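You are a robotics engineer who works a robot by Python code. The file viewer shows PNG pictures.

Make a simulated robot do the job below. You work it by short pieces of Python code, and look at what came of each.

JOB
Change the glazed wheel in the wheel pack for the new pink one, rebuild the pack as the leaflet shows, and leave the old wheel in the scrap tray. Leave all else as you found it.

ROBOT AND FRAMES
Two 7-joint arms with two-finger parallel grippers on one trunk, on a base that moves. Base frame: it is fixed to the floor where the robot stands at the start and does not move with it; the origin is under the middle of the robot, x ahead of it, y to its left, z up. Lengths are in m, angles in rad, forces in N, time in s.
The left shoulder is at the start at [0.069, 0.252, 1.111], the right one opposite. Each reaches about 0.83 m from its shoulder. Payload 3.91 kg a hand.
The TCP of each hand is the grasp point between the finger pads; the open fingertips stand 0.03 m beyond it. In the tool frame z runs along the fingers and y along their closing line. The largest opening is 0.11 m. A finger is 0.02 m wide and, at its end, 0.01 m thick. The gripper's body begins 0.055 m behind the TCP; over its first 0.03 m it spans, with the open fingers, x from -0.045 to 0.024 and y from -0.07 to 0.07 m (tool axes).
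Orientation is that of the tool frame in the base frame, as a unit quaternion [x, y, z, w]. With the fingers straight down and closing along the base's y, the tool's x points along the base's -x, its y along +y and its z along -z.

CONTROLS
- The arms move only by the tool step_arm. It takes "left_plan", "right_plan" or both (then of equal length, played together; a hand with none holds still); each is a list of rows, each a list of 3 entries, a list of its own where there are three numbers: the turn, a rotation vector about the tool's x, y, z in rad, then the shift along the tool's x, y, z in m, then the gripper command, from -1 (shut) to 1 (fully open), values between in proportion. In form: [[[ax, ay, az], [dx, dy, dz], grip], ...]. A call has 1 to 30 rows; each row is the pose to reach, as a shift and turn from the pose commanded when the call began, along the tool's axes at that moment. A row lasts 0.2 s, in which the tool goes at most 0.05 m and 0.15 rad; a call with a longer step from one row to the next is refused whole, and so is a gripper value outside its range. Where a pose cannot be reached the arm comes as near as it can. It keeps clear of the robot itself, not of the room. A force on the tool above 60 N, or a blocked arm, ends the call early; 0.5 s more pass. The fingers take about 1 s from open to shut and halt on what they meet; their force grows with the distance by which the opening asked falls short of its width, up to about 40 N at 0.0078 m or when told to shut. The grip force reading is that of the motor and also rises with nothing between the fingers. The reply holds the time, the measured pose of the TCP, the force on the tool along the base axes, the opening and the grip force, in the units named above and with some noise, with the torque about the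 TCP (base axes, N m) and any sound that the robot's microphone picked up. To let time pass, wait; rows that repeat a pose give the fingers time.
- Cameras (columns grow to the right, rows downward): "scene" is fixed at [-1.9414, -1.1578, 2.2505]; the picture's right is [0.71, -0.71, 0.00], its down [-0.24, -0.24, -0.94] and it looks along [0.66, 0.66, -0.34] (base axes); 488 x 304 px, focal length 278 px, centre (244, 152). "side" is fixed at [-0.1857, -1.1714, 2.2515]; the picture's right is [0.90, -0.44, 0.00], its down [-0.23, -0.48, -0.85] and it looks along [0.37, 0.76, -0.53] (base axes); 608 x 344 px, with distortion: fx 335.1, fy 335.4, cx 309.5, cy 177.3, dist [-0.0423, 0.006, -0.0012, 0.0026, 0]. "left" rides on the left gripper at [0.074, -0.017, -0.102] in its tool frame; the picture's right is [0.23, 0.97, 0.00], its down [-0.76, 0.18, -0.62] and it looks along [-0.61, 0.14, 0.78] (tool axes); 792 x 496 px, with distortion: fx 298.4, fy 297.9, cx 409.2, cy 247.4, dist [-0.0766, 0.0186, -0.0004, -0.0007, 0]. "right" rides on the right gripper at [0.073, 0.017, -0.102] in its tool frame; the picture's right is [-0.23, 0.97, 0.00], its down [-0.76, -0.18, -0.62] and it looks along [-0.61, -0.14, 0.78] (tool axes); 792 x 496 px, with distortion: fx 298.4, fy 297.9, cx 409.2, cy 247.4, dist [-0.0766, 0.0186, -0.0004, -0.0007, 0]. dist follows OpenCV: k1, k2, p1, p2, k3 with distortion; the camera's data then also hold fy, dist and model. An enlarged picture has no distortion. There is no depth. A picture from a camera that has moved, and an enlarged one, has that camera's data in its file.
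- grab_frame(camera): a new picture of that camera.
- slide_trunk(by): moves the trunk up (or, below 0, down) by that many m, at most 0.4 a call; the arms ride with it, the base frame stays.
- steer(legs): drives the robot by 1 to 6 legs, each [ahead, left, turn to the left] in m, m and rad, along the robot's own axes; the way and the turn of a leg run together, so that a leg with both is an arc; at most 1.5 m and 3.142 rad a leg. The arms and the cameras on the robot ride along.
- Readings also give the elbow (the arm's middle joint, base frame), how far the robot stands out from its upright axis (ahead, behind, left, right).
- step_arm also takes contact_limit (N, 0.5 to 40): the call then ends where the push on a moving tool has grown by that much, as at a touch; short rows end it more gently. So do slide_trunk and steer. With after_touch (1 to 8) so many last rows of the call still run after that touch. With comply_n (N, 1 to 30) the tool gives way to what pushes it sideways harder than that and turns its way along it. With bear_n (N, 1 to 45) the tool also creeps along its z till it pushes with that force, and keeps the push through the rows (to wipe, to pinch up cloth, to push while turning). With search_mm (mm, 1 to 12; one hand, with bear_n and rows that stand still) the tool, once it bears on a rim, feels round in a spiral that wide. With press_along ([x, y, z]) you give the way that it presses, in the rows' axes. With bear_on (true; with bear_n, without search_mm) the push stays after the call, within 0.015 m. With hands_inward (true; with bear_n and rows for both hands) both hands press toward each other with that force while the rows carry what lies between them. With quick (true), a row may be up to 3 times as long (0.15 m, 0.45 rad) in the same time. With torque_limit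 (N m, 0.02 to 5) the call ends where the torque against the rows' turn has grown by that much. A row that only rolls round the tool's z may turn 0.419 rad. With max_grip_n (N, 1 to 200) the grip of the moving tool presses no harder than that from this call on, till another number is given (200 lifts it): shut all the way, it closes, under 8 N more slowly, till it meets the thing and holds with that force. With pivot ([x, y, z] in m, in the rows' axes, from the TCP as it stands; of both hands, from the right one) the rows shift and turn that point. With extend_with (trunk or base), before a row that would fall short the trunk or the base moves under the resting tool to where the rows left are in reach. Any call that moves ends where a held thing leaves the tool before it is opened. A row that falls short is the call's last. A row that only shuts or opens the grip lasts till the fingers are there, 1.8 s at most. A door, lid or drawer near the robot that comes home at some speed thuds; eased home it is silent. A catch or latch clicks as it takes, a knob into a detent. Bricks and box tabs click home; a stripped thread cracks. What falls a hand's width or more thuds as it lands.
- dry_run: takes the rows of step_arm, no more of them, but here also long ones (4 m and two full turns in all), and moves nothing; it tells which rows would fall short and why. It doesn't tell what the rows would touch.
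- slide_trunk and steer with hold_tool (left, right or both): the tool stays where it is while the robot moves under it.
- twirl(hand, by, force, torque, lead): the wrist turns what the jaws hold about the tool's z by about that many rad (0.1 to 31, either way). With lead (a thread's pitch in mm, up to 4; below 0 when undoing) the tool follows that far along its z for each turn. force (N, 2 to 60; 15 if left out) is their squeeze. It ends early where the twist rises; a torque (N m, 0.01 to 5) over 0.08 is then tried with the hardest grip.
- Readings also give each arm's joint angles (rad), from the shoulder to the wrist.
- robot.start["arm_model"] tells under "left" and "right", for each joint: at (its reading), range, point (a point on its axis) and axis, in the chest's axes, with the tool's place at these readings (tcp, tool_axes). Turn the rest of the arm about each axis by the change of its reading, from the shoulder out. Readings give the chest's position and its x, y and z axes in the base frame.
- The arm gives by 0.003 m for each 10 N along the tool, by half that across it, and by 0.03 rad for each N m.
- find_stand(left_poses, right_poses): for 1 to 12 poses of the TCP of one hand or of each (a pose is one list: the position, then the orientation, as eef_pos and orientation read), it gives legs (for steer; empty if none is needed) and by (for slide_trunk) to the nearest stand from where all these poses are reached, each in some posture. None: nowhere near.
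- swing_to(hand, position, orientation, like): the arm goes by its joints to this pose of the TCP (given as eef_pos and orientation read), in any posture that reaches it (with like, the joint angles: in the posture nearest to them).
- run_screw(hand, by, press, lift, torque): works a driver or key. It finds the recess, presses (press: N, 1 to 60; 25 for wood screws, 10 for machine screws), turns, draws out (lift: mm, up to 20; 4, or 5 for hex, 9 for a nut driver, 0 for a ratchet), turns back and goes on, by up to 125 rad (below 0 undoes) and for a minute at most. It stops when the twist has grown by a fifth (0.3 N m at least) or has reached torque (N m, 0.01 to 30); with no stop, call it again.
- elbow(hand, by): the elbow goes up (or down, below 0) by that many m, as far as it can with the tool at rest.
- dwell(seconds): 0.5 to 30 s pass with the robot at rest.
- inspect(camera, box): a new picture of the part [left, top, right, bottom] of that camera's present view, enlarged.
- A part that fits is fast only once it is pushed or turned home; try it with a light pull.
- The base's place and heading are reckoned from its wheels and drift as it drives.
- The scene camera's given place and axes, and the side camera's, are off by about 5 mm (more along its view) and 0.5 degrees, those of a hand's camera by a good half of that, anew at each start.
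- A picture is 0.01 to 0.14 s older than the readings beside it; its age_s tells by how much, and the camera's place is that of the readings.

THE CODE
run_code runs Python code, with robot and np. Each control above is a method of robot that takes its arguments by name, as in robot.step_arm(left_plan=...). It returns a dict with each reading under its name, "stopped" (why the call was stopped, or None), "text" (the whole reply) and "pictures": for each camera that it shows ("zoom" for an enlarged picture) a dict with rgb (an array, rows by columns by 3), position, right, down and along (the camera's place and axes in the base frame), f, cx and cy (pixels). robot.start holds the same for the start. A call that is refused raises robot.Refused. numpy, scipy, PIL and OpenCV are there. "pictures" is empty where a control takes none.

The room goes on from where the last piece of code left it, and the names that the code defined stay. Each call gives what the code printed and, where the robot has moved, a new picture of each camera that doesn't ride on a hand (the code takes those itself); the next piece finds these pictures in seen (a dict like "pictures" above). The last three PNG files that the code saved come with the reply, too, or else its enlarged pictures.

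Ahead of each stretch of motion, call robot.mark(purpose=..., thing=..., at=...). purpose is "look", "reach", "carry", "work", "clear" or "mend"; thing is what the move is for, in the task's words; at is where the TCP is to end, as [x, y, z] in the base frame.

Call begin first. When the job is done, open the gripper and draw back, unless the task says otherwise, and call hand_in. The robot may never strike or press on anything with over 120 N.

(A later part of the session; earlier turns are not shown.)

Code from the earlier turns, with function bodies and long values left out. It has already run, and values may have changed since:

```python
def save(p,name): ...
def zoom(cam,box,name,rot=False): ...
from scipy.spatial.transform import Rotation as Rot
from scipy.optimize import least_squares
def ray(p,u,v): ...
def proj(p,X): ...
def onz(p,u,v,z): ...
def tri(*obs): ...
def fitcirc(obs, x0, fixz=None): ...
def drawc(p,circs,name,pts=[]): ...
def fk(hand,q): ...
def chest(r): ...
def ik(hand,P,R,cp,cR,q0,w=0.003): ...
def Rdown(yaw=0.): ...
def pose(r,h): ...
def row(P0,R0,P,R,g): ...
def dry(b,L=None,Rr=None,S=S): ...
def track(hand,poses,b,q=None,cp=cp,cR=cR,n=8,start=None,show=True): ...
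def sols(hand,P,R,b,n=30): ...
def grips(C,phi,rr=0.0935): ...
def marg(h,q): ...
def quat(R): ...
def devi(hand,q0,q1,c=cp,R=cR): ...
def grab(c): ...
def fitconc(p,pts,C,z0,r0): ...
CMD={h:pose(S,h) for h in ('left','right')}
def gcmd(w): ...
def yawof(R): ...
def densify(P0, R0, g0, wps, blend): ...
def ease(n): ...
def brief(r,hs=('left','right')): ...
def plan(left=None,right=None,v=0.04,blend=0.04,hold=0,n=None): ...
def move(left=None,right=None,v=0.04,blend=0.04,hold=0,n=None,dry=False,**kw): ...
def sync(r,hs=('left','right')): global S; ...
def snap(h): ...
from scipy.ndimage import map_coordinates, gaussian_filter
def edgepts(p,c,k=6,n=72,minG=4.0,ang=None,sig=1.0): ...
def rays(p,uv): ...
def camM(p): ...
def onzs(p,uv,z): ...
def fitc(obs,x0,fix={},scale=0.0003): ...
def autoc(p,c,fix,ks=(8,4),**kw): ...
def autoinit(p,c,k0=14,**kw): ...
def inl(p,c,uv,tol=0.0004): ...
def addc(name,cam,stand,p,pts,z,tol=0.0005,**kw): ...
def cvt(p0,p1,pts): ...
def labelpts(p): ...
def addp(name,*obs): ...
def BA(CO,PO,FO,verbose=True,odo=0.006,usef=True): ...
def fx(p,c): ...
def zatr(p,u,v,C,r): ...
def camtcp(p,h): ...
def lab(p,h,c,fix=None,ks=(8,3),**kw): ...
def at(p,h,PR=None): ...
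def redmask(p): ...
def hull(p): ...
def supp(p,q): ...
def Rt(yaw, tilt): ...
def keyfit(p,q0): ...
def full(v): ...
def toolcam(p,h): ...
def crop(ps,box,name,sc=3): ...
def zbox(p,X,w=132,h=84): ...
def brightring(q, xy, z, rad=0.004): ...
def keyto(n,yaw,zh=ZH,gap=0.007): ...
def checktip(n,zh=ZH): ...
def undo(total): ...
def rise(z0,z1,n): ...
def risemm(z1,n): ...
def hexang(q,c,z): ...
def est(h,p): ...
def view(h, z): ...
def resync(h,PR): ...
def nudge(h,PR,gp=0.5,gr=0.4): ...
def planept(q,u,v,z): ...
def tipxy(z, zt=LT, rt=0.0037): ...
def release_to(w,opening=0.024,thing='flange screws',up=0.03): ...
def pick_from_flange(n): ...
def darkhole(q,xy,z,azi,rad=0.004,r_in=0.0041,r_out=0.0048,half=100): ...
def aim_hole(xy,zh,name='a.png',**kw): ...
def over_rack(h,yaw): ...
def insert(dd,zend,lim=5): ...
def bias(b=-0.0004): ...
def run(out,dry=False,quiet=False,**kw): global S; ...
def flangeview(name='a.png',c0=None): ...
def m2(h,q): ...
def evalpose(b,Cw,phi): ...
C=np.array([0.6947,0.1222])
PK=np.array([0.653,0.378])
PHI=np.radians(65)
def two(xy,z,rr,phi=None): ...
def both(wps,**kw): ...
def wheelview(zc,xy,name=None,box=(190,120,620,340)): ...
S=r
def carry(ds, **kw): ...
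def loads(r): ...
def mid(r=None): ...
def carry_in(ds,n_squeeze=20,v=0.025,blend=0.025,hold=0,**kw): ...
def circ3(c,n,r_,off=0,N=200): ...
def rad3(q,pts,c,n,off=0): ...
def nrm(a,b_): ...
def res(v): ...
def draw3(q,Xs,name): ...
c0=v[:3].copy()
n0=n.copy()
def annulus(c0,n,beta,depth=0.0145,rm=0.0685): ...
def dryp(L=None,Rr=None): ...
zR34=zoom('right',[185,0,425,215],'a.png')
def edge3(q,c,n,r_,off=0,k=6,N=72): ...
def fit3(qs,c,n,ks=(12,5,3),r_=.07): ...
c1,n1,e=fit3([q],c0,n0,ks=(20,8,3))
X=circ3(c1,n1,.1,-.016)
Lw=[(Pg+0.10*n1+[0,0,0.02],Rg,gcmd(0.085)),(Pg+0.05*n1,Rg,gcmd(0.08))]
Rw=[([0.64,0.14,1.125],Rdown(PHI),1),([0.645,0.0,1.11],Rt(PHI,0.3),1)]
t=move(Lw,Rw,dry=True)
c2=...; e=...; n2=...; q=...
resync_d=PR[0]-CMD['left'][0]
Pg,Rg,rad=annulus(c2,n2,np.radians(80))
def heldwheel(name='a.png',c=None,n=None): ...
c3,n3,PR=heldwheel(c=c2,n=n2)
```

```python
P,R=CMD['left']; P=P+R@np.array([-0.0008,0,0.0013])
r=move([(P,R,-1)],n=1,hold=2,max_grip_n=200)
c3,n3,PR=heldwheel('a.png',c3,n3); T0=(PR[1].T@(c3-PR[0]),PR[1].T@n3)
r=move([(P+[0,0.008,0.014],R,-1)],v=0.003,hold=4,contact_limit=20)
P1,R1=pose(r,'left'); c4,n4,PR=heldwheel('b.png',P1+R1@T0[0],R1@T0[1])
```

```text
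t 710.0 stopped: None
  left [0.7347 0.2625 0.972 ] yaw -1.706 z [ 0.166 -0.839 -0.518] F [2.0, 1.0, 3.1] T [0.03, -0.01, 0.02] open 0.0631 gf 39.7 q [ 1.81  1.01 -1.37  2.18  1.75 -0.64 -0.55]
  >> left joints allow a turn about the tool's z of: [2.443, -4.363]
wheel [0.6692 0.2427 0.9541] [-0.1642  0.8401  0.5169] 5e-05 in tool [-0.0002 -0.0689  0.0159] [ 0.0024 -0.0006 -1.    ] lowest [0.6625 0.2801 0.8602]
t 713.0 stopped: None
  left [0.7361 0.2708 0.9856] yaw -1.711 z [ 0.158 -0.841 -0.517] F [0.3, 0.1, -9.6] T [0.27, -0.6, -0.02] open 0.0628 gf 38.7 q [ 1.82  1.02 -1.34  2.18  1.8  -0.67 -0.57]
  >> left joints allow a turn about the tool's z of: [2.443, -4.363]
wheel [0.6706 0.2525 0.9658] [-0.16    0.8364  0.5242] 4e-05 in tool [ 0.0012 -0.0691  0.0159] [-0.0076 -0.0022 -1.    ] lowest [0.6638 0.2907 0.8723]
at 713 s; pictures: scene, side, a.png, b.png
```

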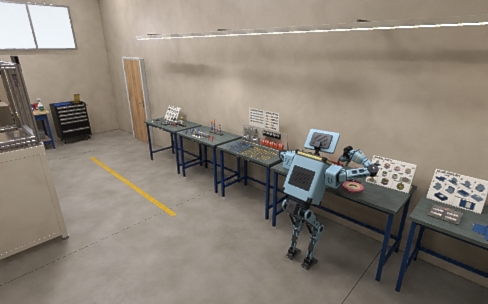

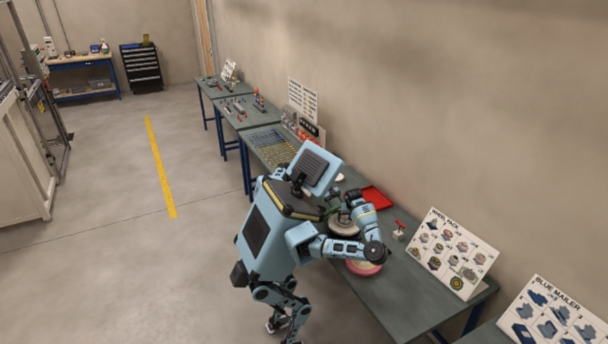

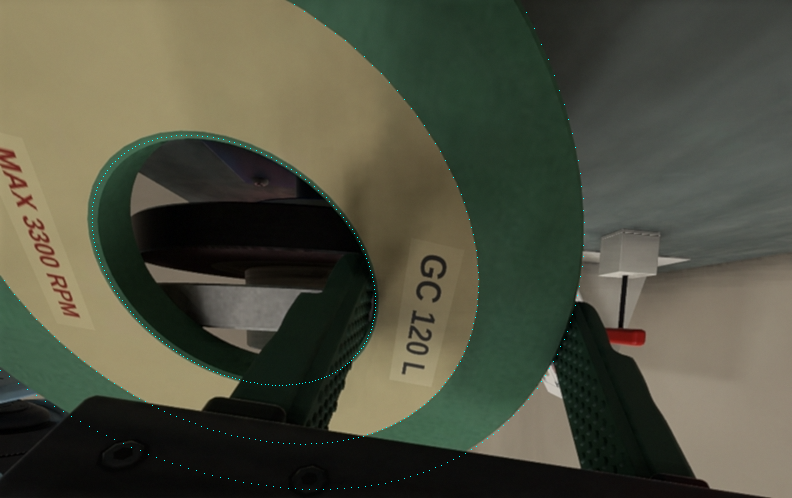

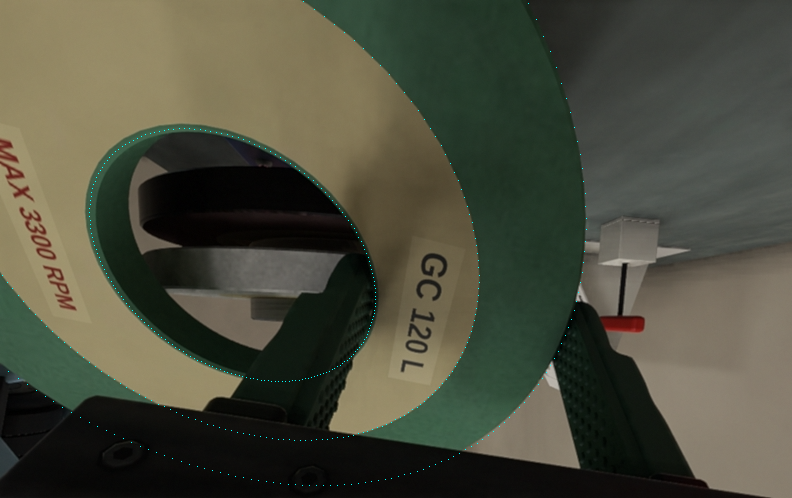

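```python
Tc=np.array([0.0012,-0.0691,0.0159]); Rg0=CMD['left'][1].copy(); ng=-Rg0[:,2]
ax=np.cross(ng,[0,0,1.]); th0=np.arccos(ng[2]); ax/=np.linalg.norm(ax)
def handfor(c,thd):
    R=Rot.from_rotvec(ax*(th0-np.radians(thd))).as_matrix()@Rg0; return (np.array(c)-R@Tc,R,-1)
ks=[([0.67,0.262,1.002],52),([0.665,0.30,0.99],38),([0.66,0.335,0.971],25),([0.655,0.365,0.947],10),([0.653,0.378,0.930],0)]
wp=[handfor(*k_) for k_ in ks]
out=plan(wp,v=0.008,blend=0.01)
for P,R,g in out['left'][::3]:
    c=P+R@Tc; X=np.vstack([circ3(c,-R[:,2],r_,-.016,60) for r_ in (.1,.08,.06,.04)])
    dp=np.linalg.norm(X[:,:2]-PK,axis=1); dc=np.linalg.norm(X[:,:2]-C,axis=1)
    print(c.round(3),'over flange %.3f'%np.min(np.where(dp<.065,X[:,2]-.899,1)),'pack %.3f'%np.min(np.hypot(np.clip(dc-.1,0,1),np.clip(X[:,2]-.97,0,1))),'low %.3f'%X[:,2].min())
t=run(out,dry=True)
if 'every row' in t:
    r=move(wp[:3],v=0.01,blend=0.01)
    P1,R1=pose(r,'left'); c4,n4,PR=heldwheel('b.png',P1+R1@Tc,-R1[:,2])
```

```text
[0.67  0.251 0.969] over flange 1.000 pack 0.014 low 0.876
[0.67  0.257 0.988] over flange 1.000 pack 0.030 low 0.898
[0.669 0.266 1.001] over flange 0.014 pack 0.043 low 0.913
[0.668 0.277 0.997] over flange 0.015 pack 0.046 low 0.914
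[0.667 0.288 0.994] over flange 0.015 pack 0.048 low 0.914
[0.665 0.299 0.99 ] over flange 0.017 pack 0.050 low 0.916
[0.664 0.31  0.984] over flange 0.016 pack 0.047 low 0.915
[0.662 0.321 0.978] over flange 0.015 pack 0.043 low 0.914
[0.66  0.332 0.973] over flange 0.015 pack 0.036 low 0.914
[0.659 0.341 0.966] over flange 0.015 pack 0.030 low 0.914
[0.658 0.349 0.96 ] over flange 0.015 pack 0.030 low 0.914
[0.656 0.357 0.953] over flange 0.019 pack 0.037 low 0.914
[0.655 0.365 0.947] over flange 0.018 pack 0.045 low 0.914
[0.654 0.371 0.94 ] over flange 0.019 pack 0.051 low 0.914
[0.653 0.376 0.933] over flange 0.016 pack 0.057 low 0.914
every row is in reach
t 717.7 stopped: None
  left [0.7295 0.3439 0.9891] yaw -1.573 z [ 0.076 -0.418 -0.905] F [-0.6, 0.4, -9.5] T [0.12, -0.64, 0.0] open 0.0628 gf 38.5 q [ 2.1   0.99 -1.41  2.14  1.78 -1.29 -0.4 ]
  >> left joints allow a turn about the tool's z of: [2.618, -3.491]
wheel [0.6611 0.3371 0.9698] [-0.0783  0.4081  0.9096] 4e-05 in tool [ 0.0013 -0.0691  0.0158] [-0.0102 -0.0028 -0.9999] lowest [0.6467 0.4201 0.9137]
at 718 s; pictures: scene, side, b.png
```

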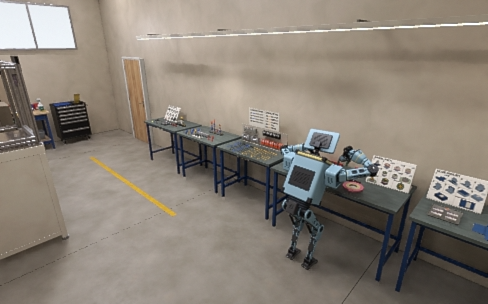

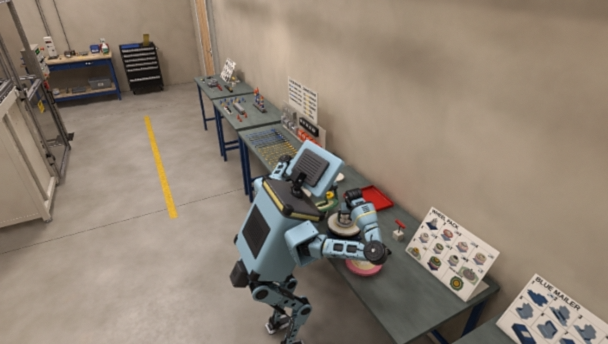

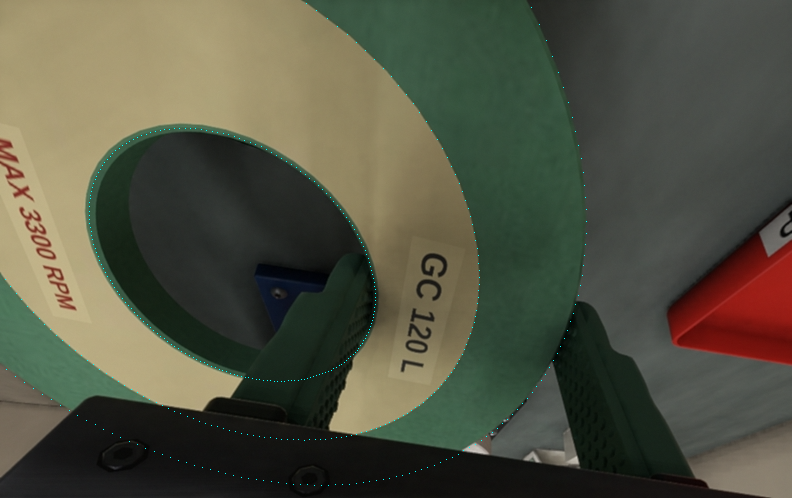

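```python
r=move(wp[3:]+[handfor([0.653,0.378,0.923],0)],v=0.01,blend=0.005)
P1,R1=pose(r,'left'); c4,n4,PR=heldwheel('b.png',P1+R1@Tc,-R1[:,2])
```

```text
t 721.3 stopped: None
  left [0.7233 0.3778 0.9387] yaw -1.561 z [ 0.  0. -1.] F [0.2, -0.3, -10.3] T [-0.01, -0.63, -0.01] open 0.0628 gf 38.9 q [ 2.15  0.86 -1.58  2.1   1.63 -1.58 -0.32]
  >> left joints allow a turn about the tool's z of: [2.618, -3.316]
wheel [0.6536 0.3789 0.9228] [-0.0009 -0.0085  1.    ] 4e-05 in tool [ 0.0012 -0.0691  0.016 ] [-0.008  -0.0024 -1.    ] lowest [0.6426 0.2796 0.906 ]
at 721 s; pictures: scene, side, b.png
```

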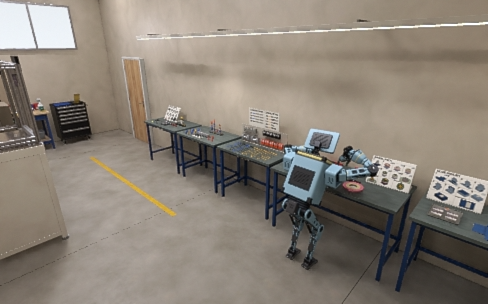

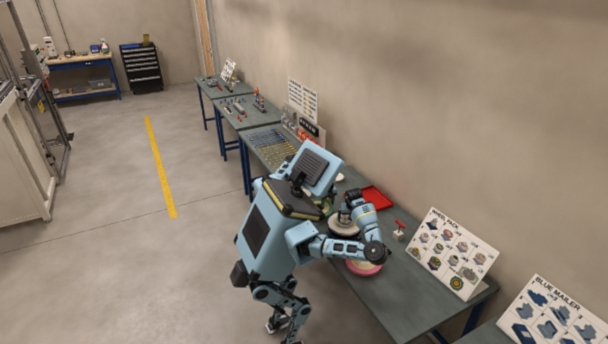

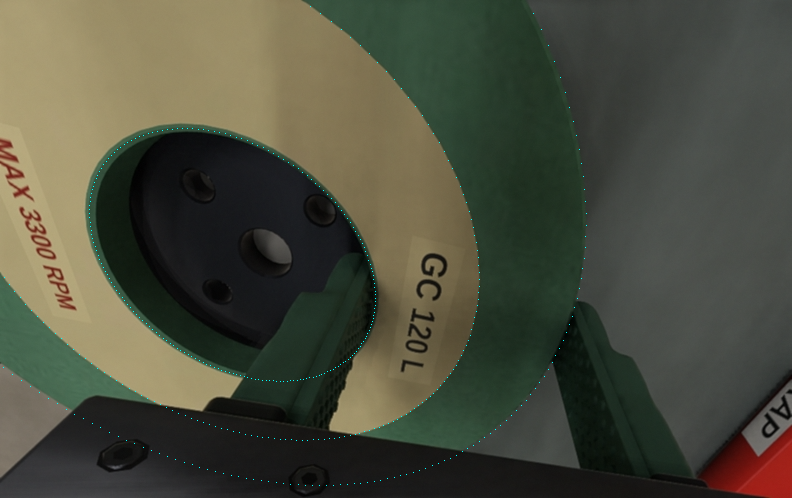

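```python
P,R=CMD['left']
r=move([(P+[0,0,-0.0095],R,-1)],v=0.002,hold=2,contact_limit=15)
P1,R1=pose(r,'left'); c4,n4,PR=heldwheel('b.png',P1+R1@Tc,-R1[:,2])
```

```text
t 723.3 stopped: None
  left [0.7231 0.3773 0.9309] yaw -1.561 z [-0.007 -0.007 -1.   ] F [0.9, 0.0, -5.3] T [-0.21, -0.42, 0.02] open 0.0628 gf 38.8 q [ 2.13  0.86 -1.59  2.1   1.62 -1.57 -0.32]
  >> left joints allow a turn about the tool's z of: [2.618, -3.316]
wheel [0.6541 0.3783 0.9155] [ 0.0056 -0.0007  1.    ] 3e-05 in tool [ 0.0012 -0.0691  0.016 ] [-0.0073 -0.0024 -1.    ] lowest [0.7531 0.365  0.899 ]
at 723 s; pictures: scene, side, b.png
```

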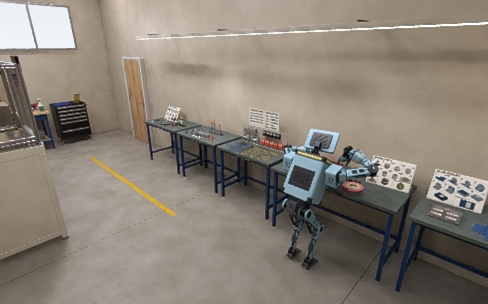

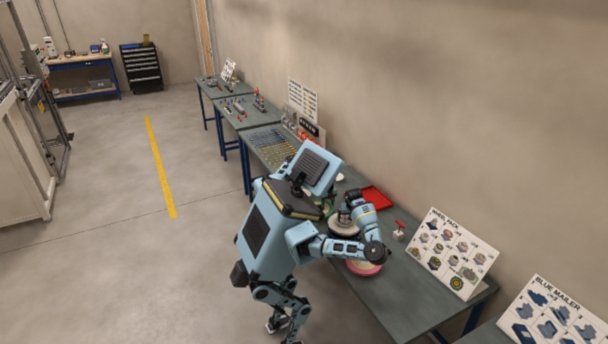

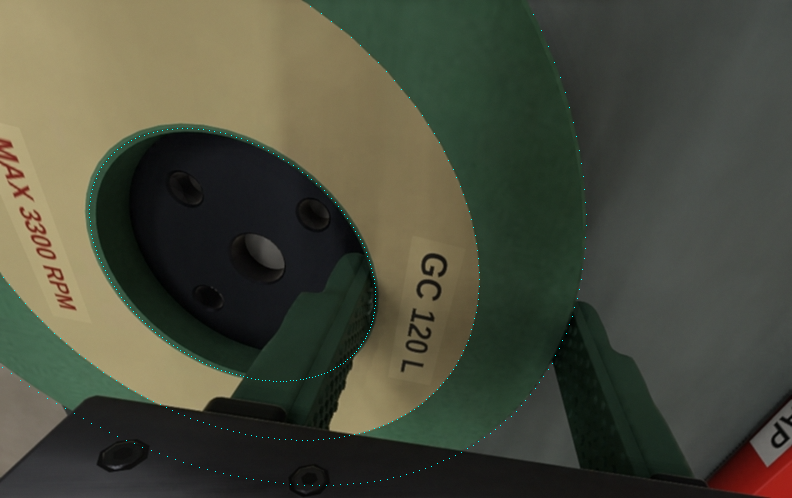

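```python
P,R=CMD['left']
r=move([(P+[0,0,-0.001],R,-1)],n=1,quiet=True)
r=move([(P+[0,0,-0.001],R,gcmd(0.076))],n=1,hold=1)
zR36=zoom('right',[330,100,530,262],'x.png'); S_=S; q,PR=view('right',zR36)
cl,e,uv=autoc(q,np.array([*C,.970,.07]),{3:.07},ks=(12,5,3)); print('white label',cl,e)
zR36b=zoom('right',[365,150,497,255],'b.png'); qb,_=view('right',zR36b)
drawc(qb,[cl,np.r_[cl[:2],cl[2]+.012,.052],np.r_[cl[:2],cl[2],.052],np.r_[cl[:2],cl[2]+.026,.038]],'a.png')
```

```text
t 725.8 stopped: None
  left [0.7238 0.3783 0.9309] yaw -1.558 z [ 0.003 -0.003 -1.   ] F [0.1, 0.0, 0.1] T [-0.01, -0.01, -0.03] open 0.0756 gf 0.0 q [ 2.13  0.86 -1.59  2.1   1.61 -1.57 -0.32]
  >> left joints allow a turn about the tool's z of: [2.618, -3.316]
white label [0.6958 0.1204 0.9707 0.07  ] 5e-05
at 726 s; pictures: scene, side, x.png, b.png, a.png
```

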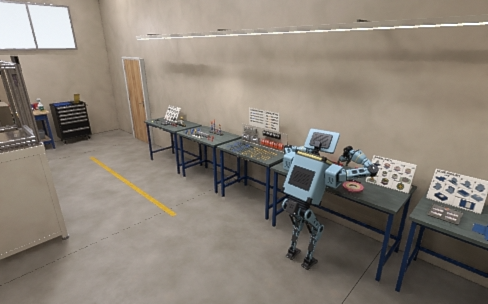

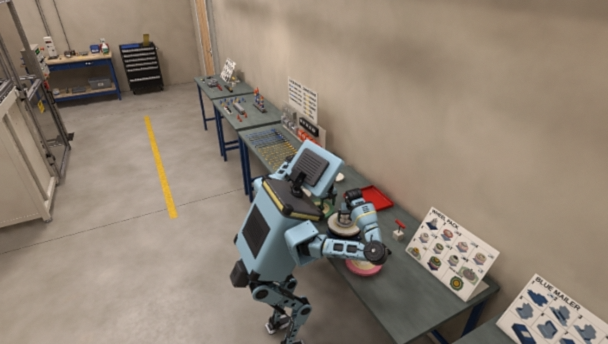

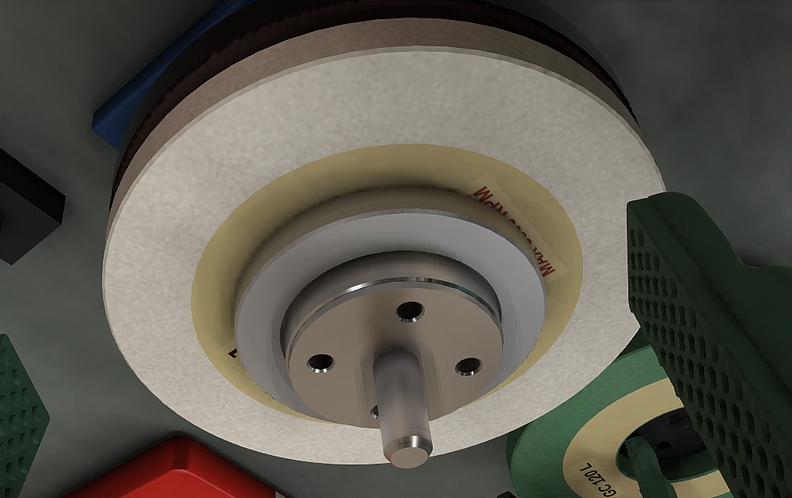

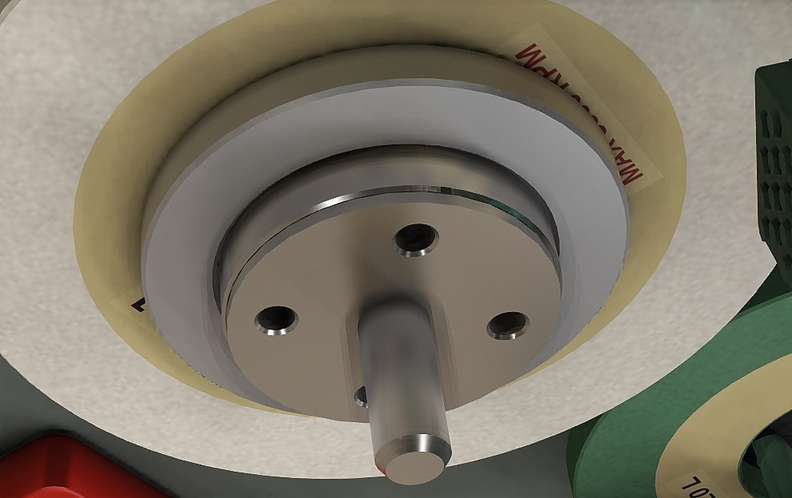

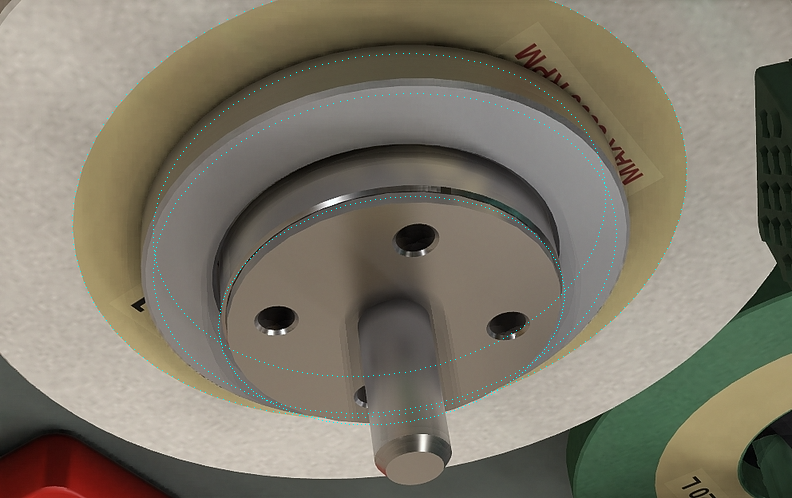

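```python
GREEN_AT=c4.copy(); nudge('left',pose(S,'left'),0.6,0.4)
P,R=CMD['left']; YSP=-1.56; RS=Rdown(YSP); xS=RS[:,0]
C=np.array([0.6955,0.1228])
robot.mark(purpose='reach',thing='spacer',at=[*(C+0.004*xS[:2]),1.002])
out=plan([(P+[0,0,0.05],R,gcmd(0.076)),([0.71,0.27,1.05],RS,gcmd(0.076)),([*(C+0.028*xS[:2]),1.05],RS,gcmd(0.076)),([*(C+0.026*xS[:2]),1.025],RS,gcmd(0.076))],blend=0.025,v=0.035)
out['left']=[(P_,R_,1.0 if P_[2]>0.975 else g) for P_,R_,g in out['left']]
t=run(out,dry=True)
def ringview(zlab,xy,name='a.png',hand='left',dz=0.012,box=(240,20,560,290)):
    snap(hand); z=zoom(hand,list(box),name); q,PR=view(hand,z)
    cl_,e,uv=autoc(q,np.array([*xy,zlab,.07]),{3:.07},ks=(12,5,3)); t=PR[1].T@(cl_[:3]-PR[0]); print('label',cl_[:3],e,len(inl(q,cl_,uv)),'in tool',t)
    drawc(q,[cl_,np.r_[cl_[:2],cl_[2]+dz,.055]],name); return t,cl_,q,PR
if 'every row' in t:
    r=run(out); t,cl,q,PR=ringview(.970,C)
```

```text
every row is in reach
t 728.3 stopped: None
  left [0.6929 0.1487 1.0223] yaw -1.559 z [-0.     0.003 -1.   ] F [0.0, 0.1, 0.2] T [-0.01, 0.0, 0.01] open 0.1096 gf 0.2 q [ 2.31  0.18 -1.5   1.78  1.82 -1.64  0.06]
  >> left joints allow a turn about the tool's z of: [2.967, -3.316]
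label [0.6938 0.1233 0.9697] 8e-05 51 in tool [-0.0263  0.0004  0.0524]
at 728 s; pictures: scene, side, a.png
```

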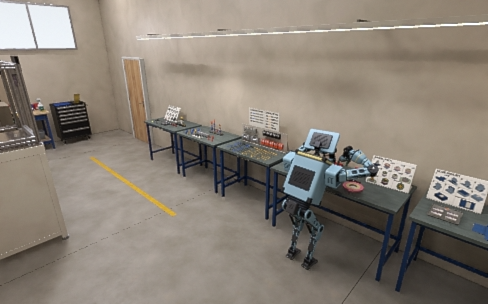

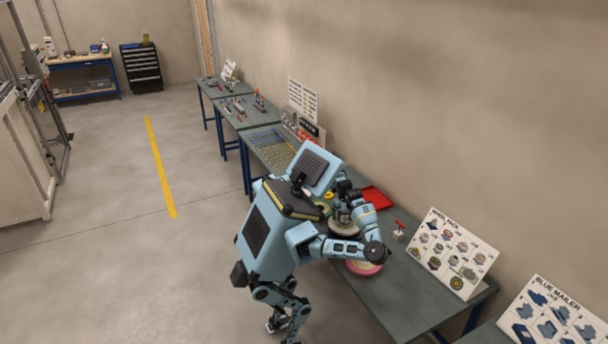

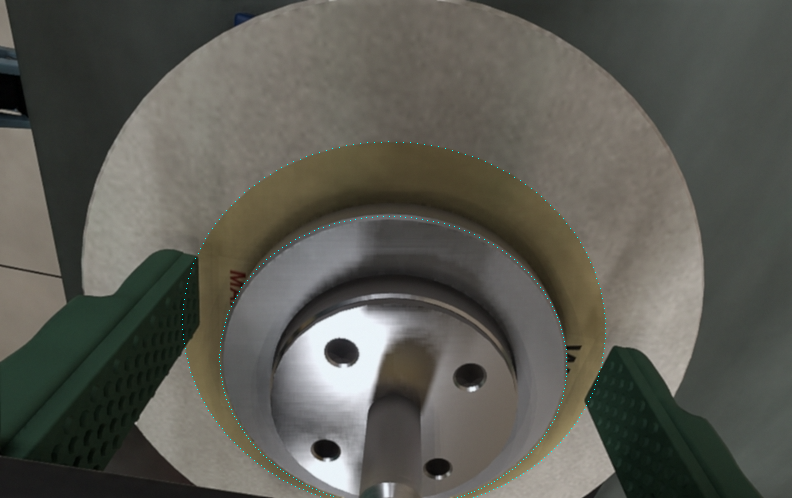

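```python
def slide_on(t,zlab,xy,xoff=0.005,reopen=True):
    P,R=CMD['left']; P1=P+R@np.array([t[0]+0.026,t[1],0]); dz=t[2]-0.032
    out=plan([(P1+[0,0,-0.004],R,1),(P1+[0,0,-dz],R,1)],v=0.006,blend=0.002)
    if reopen: out['left']=[(a,b_,gcmd(0.104) if i<2 else 1.0) for i,(a,b_,g) in enumerate(out['left'])]
    r=run(out,contact_limit=5)
    if r['stopped']: return None
    t,cl,q,PR=ringview(zlab,xy)
    P,R=CMD['left']
    r=move([(P+R@np.array([0.2*(t[0]+xoff),t[1]+0.0003,t[2]-0.032]),R,1),(P+R@np.array([t[0]+xoff,t[1]+0.0003,t[2]-0.032]),R,1)],v=0.003,blend=0.001,contact_limit=7)
    return ringview(zlab,xy,'b.png')
res_=slide_on(t,.970,C)
```

```text
t 729.8 stopped: None
  left [0.6944 0.1486 1.0026] yaw -1.559 z [-0.     0.003 -1.   ] F [0.8, 0.7, 0.0] T [0.01, 0.0, 0.01] open 0.1096 gf 0.0 q [ 2.28  0.18 -1.53  1.79  1.78 -1.6   0.06]
  >> left joints allow a turn about the tool's z of: [2.967, -3.316]
label [0.6948 0.1233 0.9692] 9e-05 39 in tool [-0.0261 -0.0007  0.0333]
t 732.0 stopped: None
  left [0.696  0.1286 1.0007] yaw -1.559 z [-0.     0.006 -1.   ] F [0.1, 1.3, 1.1] T [0.05, -0.03, -0.07] open 0.1102 gf 0.5 q [ 2.27  0.12 -1.53  1.74  1.77 -1.6   0.07]
  >> left joints allow a turn about the tool's z of: [2.967, -3.316]
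label [0.6947 0.123  0.9692] 7e-05 52 in tool [-0.0058 -0.0007  0.0316]
at 732 s; pictures: scene, side, a.png, b.png
```

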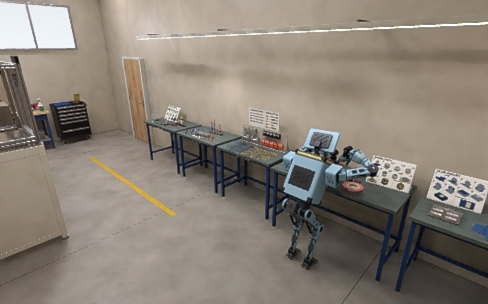

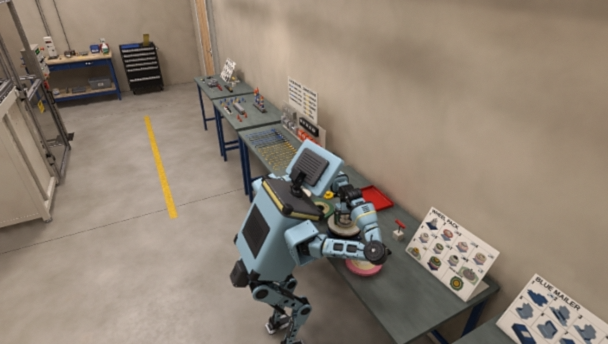

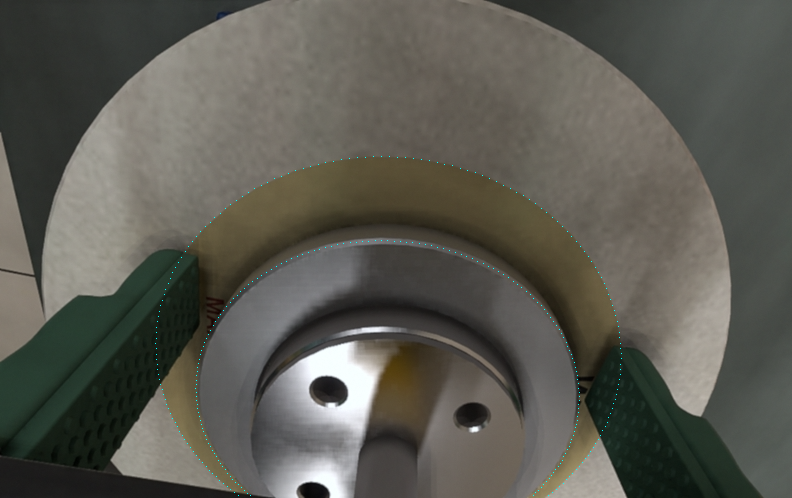

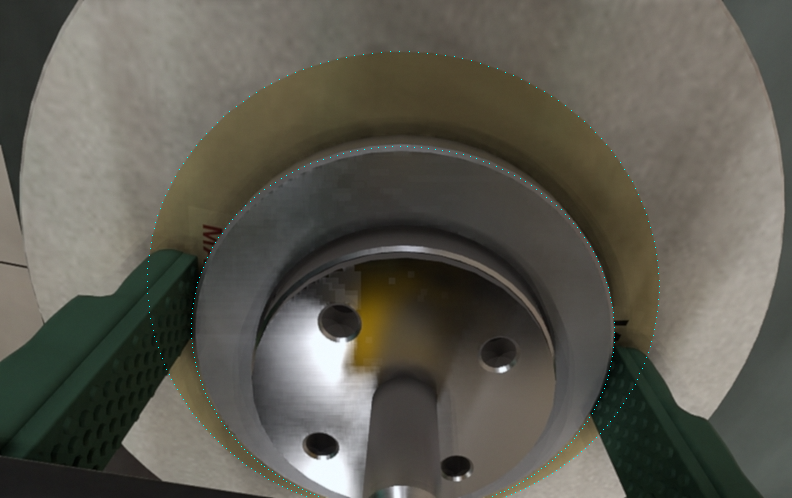

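```python
P,R=CMD['left']
r=move([(P,R,-1)],n=1,hold=2,max_grip_n=200)
SP1_SEAT=(P.copy(),R.copy())
robot.mark(purpose='carry',thing='spacer',at=[*PK,0.947])
r=move([(P+[0,0,0.031],R,-1)],v=0.004,contact_limit=12)
t,cl,q,PR=ringview(.970,C,'a.png'); SP1_REF=(t,q,PR); zoom('right',[365,150,497,255],'b.png')
```

```text
t 733.0 stopped: None
  left [0.696  0.1285 1.0007] yaw -1.559 z [-0.     0.006 -1.   ] F [-0.7, -1.1, 0.5] T [-0.01, 0.03, 0.01] open 0.1092 gf 37.8 q [ 2.27  0.12 -1.53  1.74  1.77 -1.6   0.07]
  >> left joints allow a turn about the tool's z of: [2.967, -3.316]
t 735.4 stopped: None
  left [0.6969 0.129  1.0322] yaw -1.559 z [-0.     0.006 -1.   ] F [0.0, 0.3, -1.5] T [0.02, 0.03, -0.01] open 0.1092 gf 37.7 q [ 2.32  0.11 -1.5   1.7   1.83 -1.64  0.05]
  >> left joints allow a turn about the tool's z of: [2.967, -3.316]
label [0.6953 0.1241 0.9689] 4e-05 36 in tool [-0.0055 -0.0012  0.0633]
at 735 s; pictures: scene, side, a.png, b.png
```

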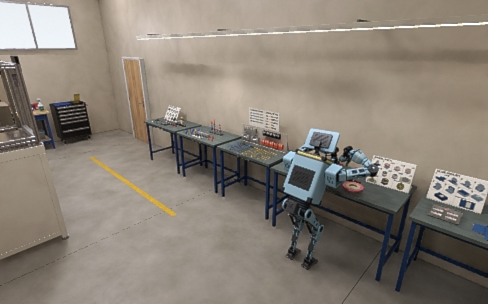

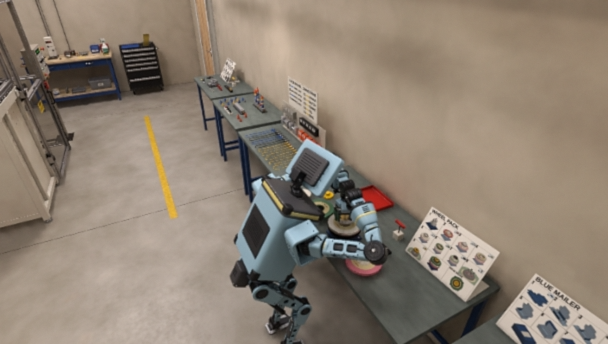

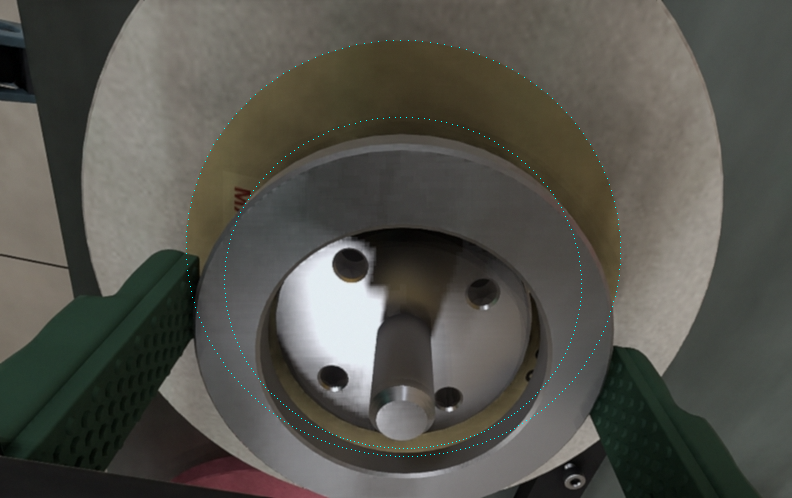

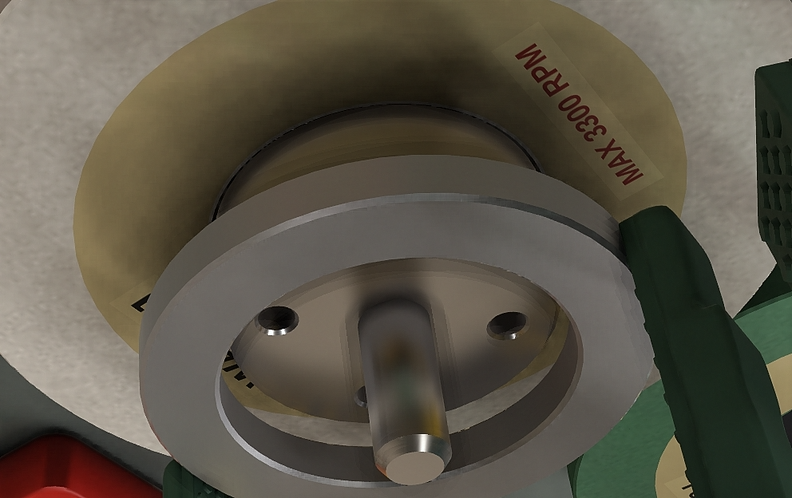

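```python
P,R=CMD['left']; tx=np.array([-0.0055,-0.0006,0]); ZGT=0.9153
T=np.r_[GREEN_AT[:2],0]-R@tx
w=[(P+[0,0,0.05],R,-1),([0.665,0.32,1.075],R,-1),([T[0],T[1],1.01],R,-1),([T[0],T[1],ZGT+0.0316+0.006],R,-1)]
t=move(w,dry=True)
if 'every row' in t:
    r=move(w,v=0.03,blend=0.025)
    t,cl,q,PR=ringview(ZGT,GREEN_AT[:2],'a.png')
```

```text
every row is in reach
t 738.8 stopped: None
  left [0.6538 0.3846 0.9498] yaw -1.559 z [-0.     0.006 -1.   ] F [0.0, 0.6, -2.6] T [0.0, -0.01, 0.0] open 0.1092 gf 37.8 q [ 2.15  0.96 -1.51  2.35  1.68 -1.62 -0.16]
  >> left joints allow a turn about the tool's z of: [2.793, -3.142]
label [0.6533 0.3781 0.9149] 6e-05 51 in tool [-0.0066 -0.0004  0.0353]
at 739 s; pictures: scene, side, a.png
```

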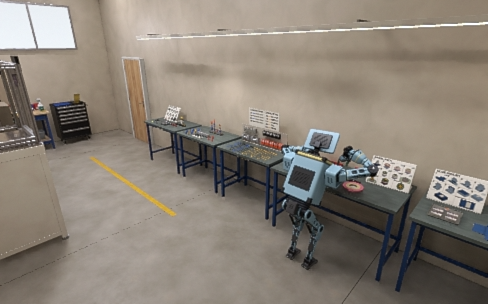

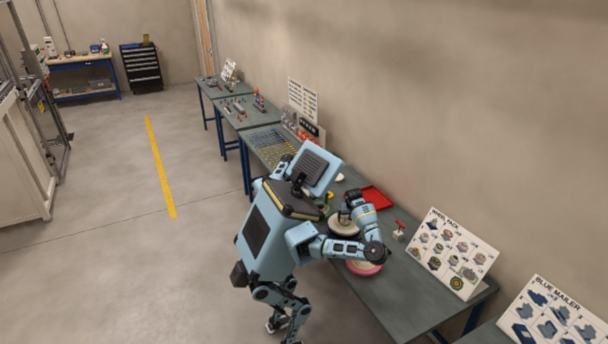

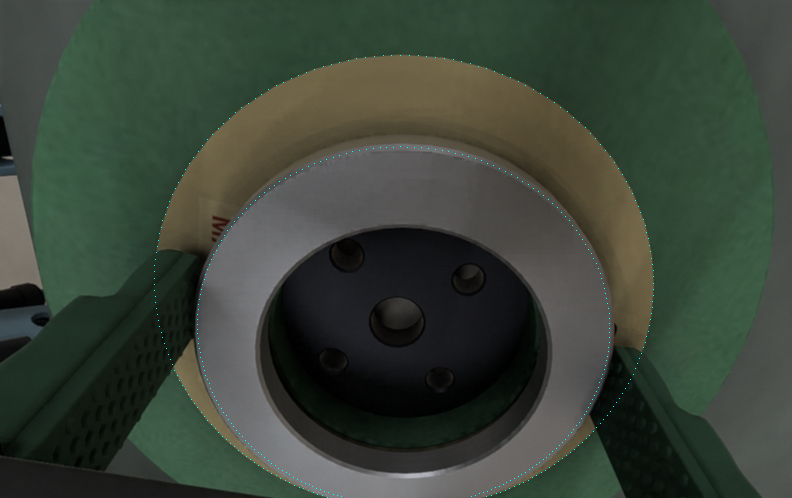

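```python
P,R=CMD['left']; P1=P+R@np.array([-0.003,0,t[2]-0.0316+0.0003])
r=move([(P1,R,-1)],v=0.002,hold=1)
robot.mark(purpose='clear',thing='spacer',at=(P1+R@np.array([0.02,0,-0.04])).tolist())
r=move([(P1,R,1)],n=1,hold=1)
r=move([(P1+R@np.array([0.009,0,0]),R,1)],v=0.004)
t,cl,q,PR=ringview(ZGT,GREEN_AT[:2],'a.png')
```

```text
t 740.0 stopped: None
  left [0.6531 0.3826 0.9459] yaw -1.559 z [-0.     0.006 -1.   ] F [0.4, 0.4, -1.2] T [0.04, 0.02, 0.0] open 0.1092 gf 37.7 q [ 2.14  0.94 -1.52  2.35  1.66 -1.62 -0.15]
  >> left joints allow a turn about the tool's z of: [2.793, -3.142]
t 740.6 stopped: None
  left [0.6531 0.3826 0.9459] yaw -1.559 z [-0.     0.006 -1.   ] F [-0.1, -0.6, -0.3] T [-0.02, 0.01, 0.04] open 0.1103 gf 0.0 q [ 2.14  0.94 -1.52  2.35  1.66 -1.62 -0.15]
  >> left joints allow a turn about the tool's z of: [2.793, -3.142]
t 741.7 stopped: None
  left [0.6547 0.3888 0.9461] yaw -1.559 z [-0.     0.003 -1.   ] F [-0.4, -0.4, 0.7] T [-0.03, -0.04, -0.01] open 0.1103 gf 0.1 q [ 2.13  0.97 -1.52  2.35  1.66 -1.62 -0.18]
  >> left joints allow a turn about the tool's z of: [2.793, -3.142]
label [0.6543 0.3777 0.9154] 7e-05 45 in tool [-0.0122 -0.0008  0.0307]
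at 742 s; pictures: scene, side, a.png
```

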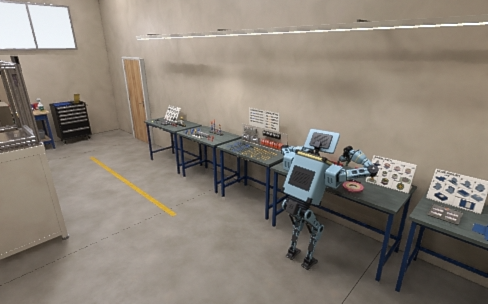

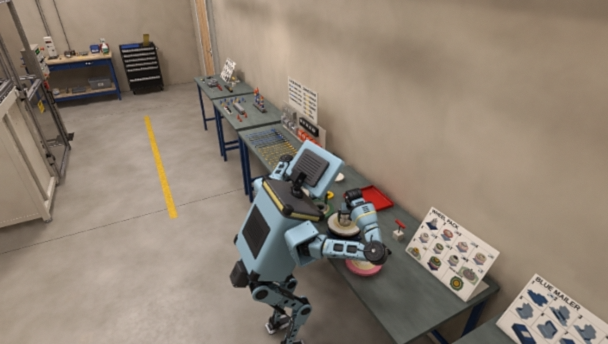

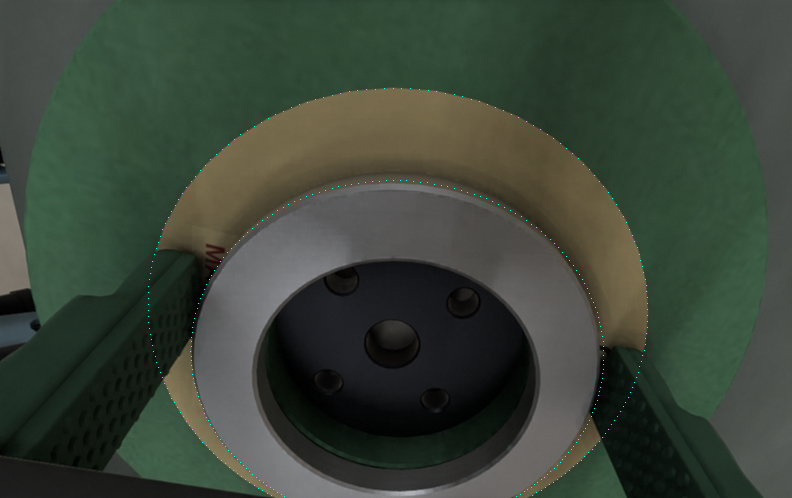

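```python
SP1_AT=cl.copy()
TILT=0.035
def two(xy,z,rr,phi=None,tilt=None):
    ph=PHI if phi is None else phi; tl=TILT if tilt is None else tilt; o=np.array([-np.cos(ph),-np.sin(ph),0]); Cc=np.array([xy[0],xy[1],z])
    return (Cc-o*rr,Rt(ph-np.pi,tl),1),(Cc+o*rr,Rt(ph,tl),1)
nudge('left',PR,0.6,0.4); nudge('right',pose(S,'right'),0.6,0.4)
P,R=CMD['left']; C=np.array([0.6951,0.1225])
a,b_=two(C,1.03,0.108),two(C,0.9795,0.101)
Lw=[(P+R@np.array([0.008,0,-0.004]),R,1),(P+R@np.array([0.012,0,-0.05]),R,1),([0.72,0.28,1.03],a[0][1],1),a[0],b_[0]]
Rw=[a[1],b_[1]]
robot.mark(purpose='reach',thing='white wheel',at=two(C,0.9795,0.094)[1][0].tolist())
t=move(Lw,Rw,dry=True)
if 'every row' in t:
    r=move(Lw,Rw,v=0.03,blend=0.015); W=wheelview(.9695,C)
```

```text
every row is in reach
t 744.7 stopped: None
  left [0.7382 0.2151 0.9786] yaw -2.007 z [-0.016 -0.027 -1.   ] F [0.8, -0.4, -0.6] T [-0.04, -0.02, 0.0] open 0.1103 gf 0.2 q [ 2.16  0.37 -1.49  1.82  1.7  -1.64 -0.55]
  right [0.6512 0.0303 0.9802] yaw 1.136 z [ 0.014  0.03  -0.999] F [0.1, 0.3, -0.1] T [-0.02, 0.01, 0.02] open 0.1076 gf 0.1 q [ 2.11  0.74 -1.38  2.3  -1.43  1.68 -2.7 ]
  >> left joints allow a turn about the tool's z of: [2.443, -4.014] | right joints allow a turn about the tool's z of: [5.76, -0.175]
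left label [0.6957 0.1225 0.9688] 4e-05 17 in tool [-0.1014  0.0009  0.0128]
right label [0.6976 0.1242 0.9669] 0.00013 16 in tool [-0.1039 -0.002   0.0174]
at 745 s; pictures: scene, side, left.png, right.png
```

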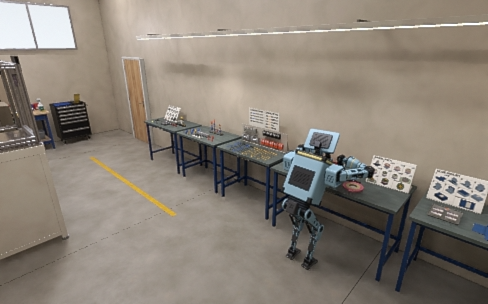

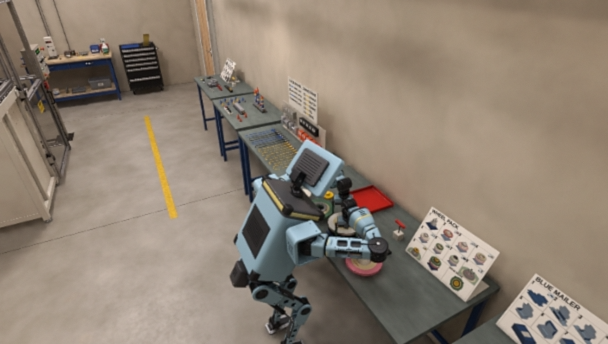

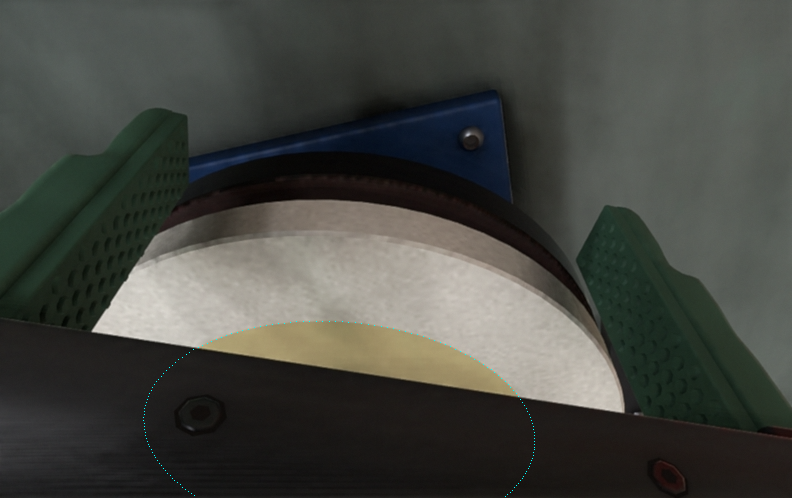

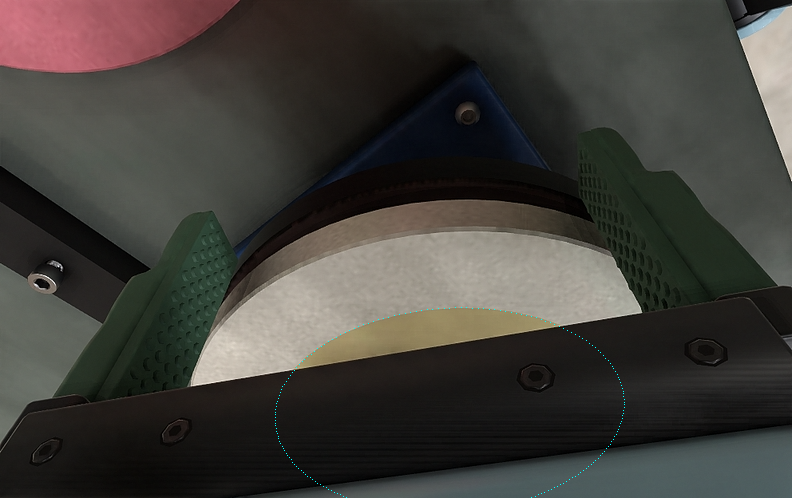

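```python
def squeeze(N=28,n=9):
    global S
    z=[[[0,0,0],[0,0,0],1]]*n
    r=robot.step_arm(left_plan=z,right_plan=z,bear_n=N,hands_inward=True,pivot=[-0.1,0,0.017]); S=r; brief(r); loads(r)
    for h in CMD: CMD[h]=(pose(S,h)[0],CMD[h][1])
    return r
r=squeeze()
W_SEAT=mid()
robot.mark(purpose='carry',thing='white wheel',at=two(PK,0.953,0.094)[1][0].tolist())
r=carry([[0,0,0.006]],v=0.003,contact_limit=16); loads(r)
if not r['stopped']:
    r=carry([[0,0,0.044]],v=0.005,hold=2,contact_limit=9); loads(r)
W=wheelview(mid()[2]-0.009,C)
```

```text
t 746.6 stopped: None
  left [0.7339 0.2073 0.9774] yaw -1.996 z [-0.004 -0.    -1.   ] F [10.2, 24.0, 0.2] T [0.45, -0.27, 0.11] open 0.1103 gf 0.0 q [ 2.17  0.34 -1.49  1.81  1.69 -1.65 -0.52]
  right [0.6558 0.0369 0.9812] yaw 1.132 z [ 0.002  0.001 -1.   ] F [-12.4, -28.5, 3.6] T [-0.5, 0.3, -0.2] open 0.1079 gf 1.2 q [ 2.11  0.69 -1.39  2.26 -1.42  1.71 -2.68]
  >> left joints allow a turn about the tool's z of: [2.443, -3.491] | right joints allow a turn about the tool's z of: [5.76, -0.349]
squeeze 28.6 net [-2.2 -4.5  3.8] middle [0.6948 0.1221 0.9793] dz(l-r) -0.0038
t 747.8 stopped: None
  left [0.7348 0.2067 0.9808] yaw -1.996 z [-0.006  0.001 -1.   ] F [9.6, 23.3, -5.1] T [0.47, -0.24, 0.04] open 0.1103 gf 0.3 q [ 2.18  0.34 -1.49  1.81  1.69 -1.66 -0.51]
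  right [0.6552 0.0379 0.9826] yaw 1.129 z [ 0.  0. -1.] F [-10.8, -24.4, -5.6] T [-0.52, 0.27, -0.08] open 0.1082 gf 2.1 q [ 2.12  0.69 -1.38  2.26 -1.41  1.72 -2.68]
  >> left joints allow a turn about the tool's z of: [2.443, -4.014] | right joints allow a turn about the tool's z of: [5.76, -0.349]
squeeze 25.9 net [ -1.2  -1.1 -10.7] middle [0.695  0.1223 0.9817] dz(l-r) -0.0018
t 750.5 stopped: None
  left [0.7353 0.2075 1.0251] yaw -1.998 z [-0.007  0.003 -1.   ] F [9.9, 27.1, -5.3] T [0.62, -0.28, -0.07] open 0.1103 gf 1.2 q [ 2.24  0.33 -1.43  1.77  1.76 -1.73 -0.53]
  right [0.656  0.0382 1.0268] yaw 1.129 z [-0.002 -0.001 -1.   ] F [-10.6, -26.9, -3.8] T [-0.54, 0.28, -0.28] open 0.1083 gf 2.5 q [ 2.19  0.67 -1.31  2.22 -1.3   1.78 -2.68]
  >> left joints allow a turn about the tool's z of: [2.443, -3.84] | right joints allow a turn about the tool's z of: [5.934, -0.349]
squeeze 28.8 net [-0.7  0.2 -9.1] middle [0.6956 0.1228 1.0259] dz(l-r) -0.0017
left label [0.6964 0.1248 1.0148] 5e-05 21 in tool [-0.0922 -0.0006  0.0104]
right label [0.6959 0.1214 1.0192] 0.00012 21 in tool [-0.0915  0.0003  0.0077]
at 751 s; pictures: scene, side, left.png, right.png
```

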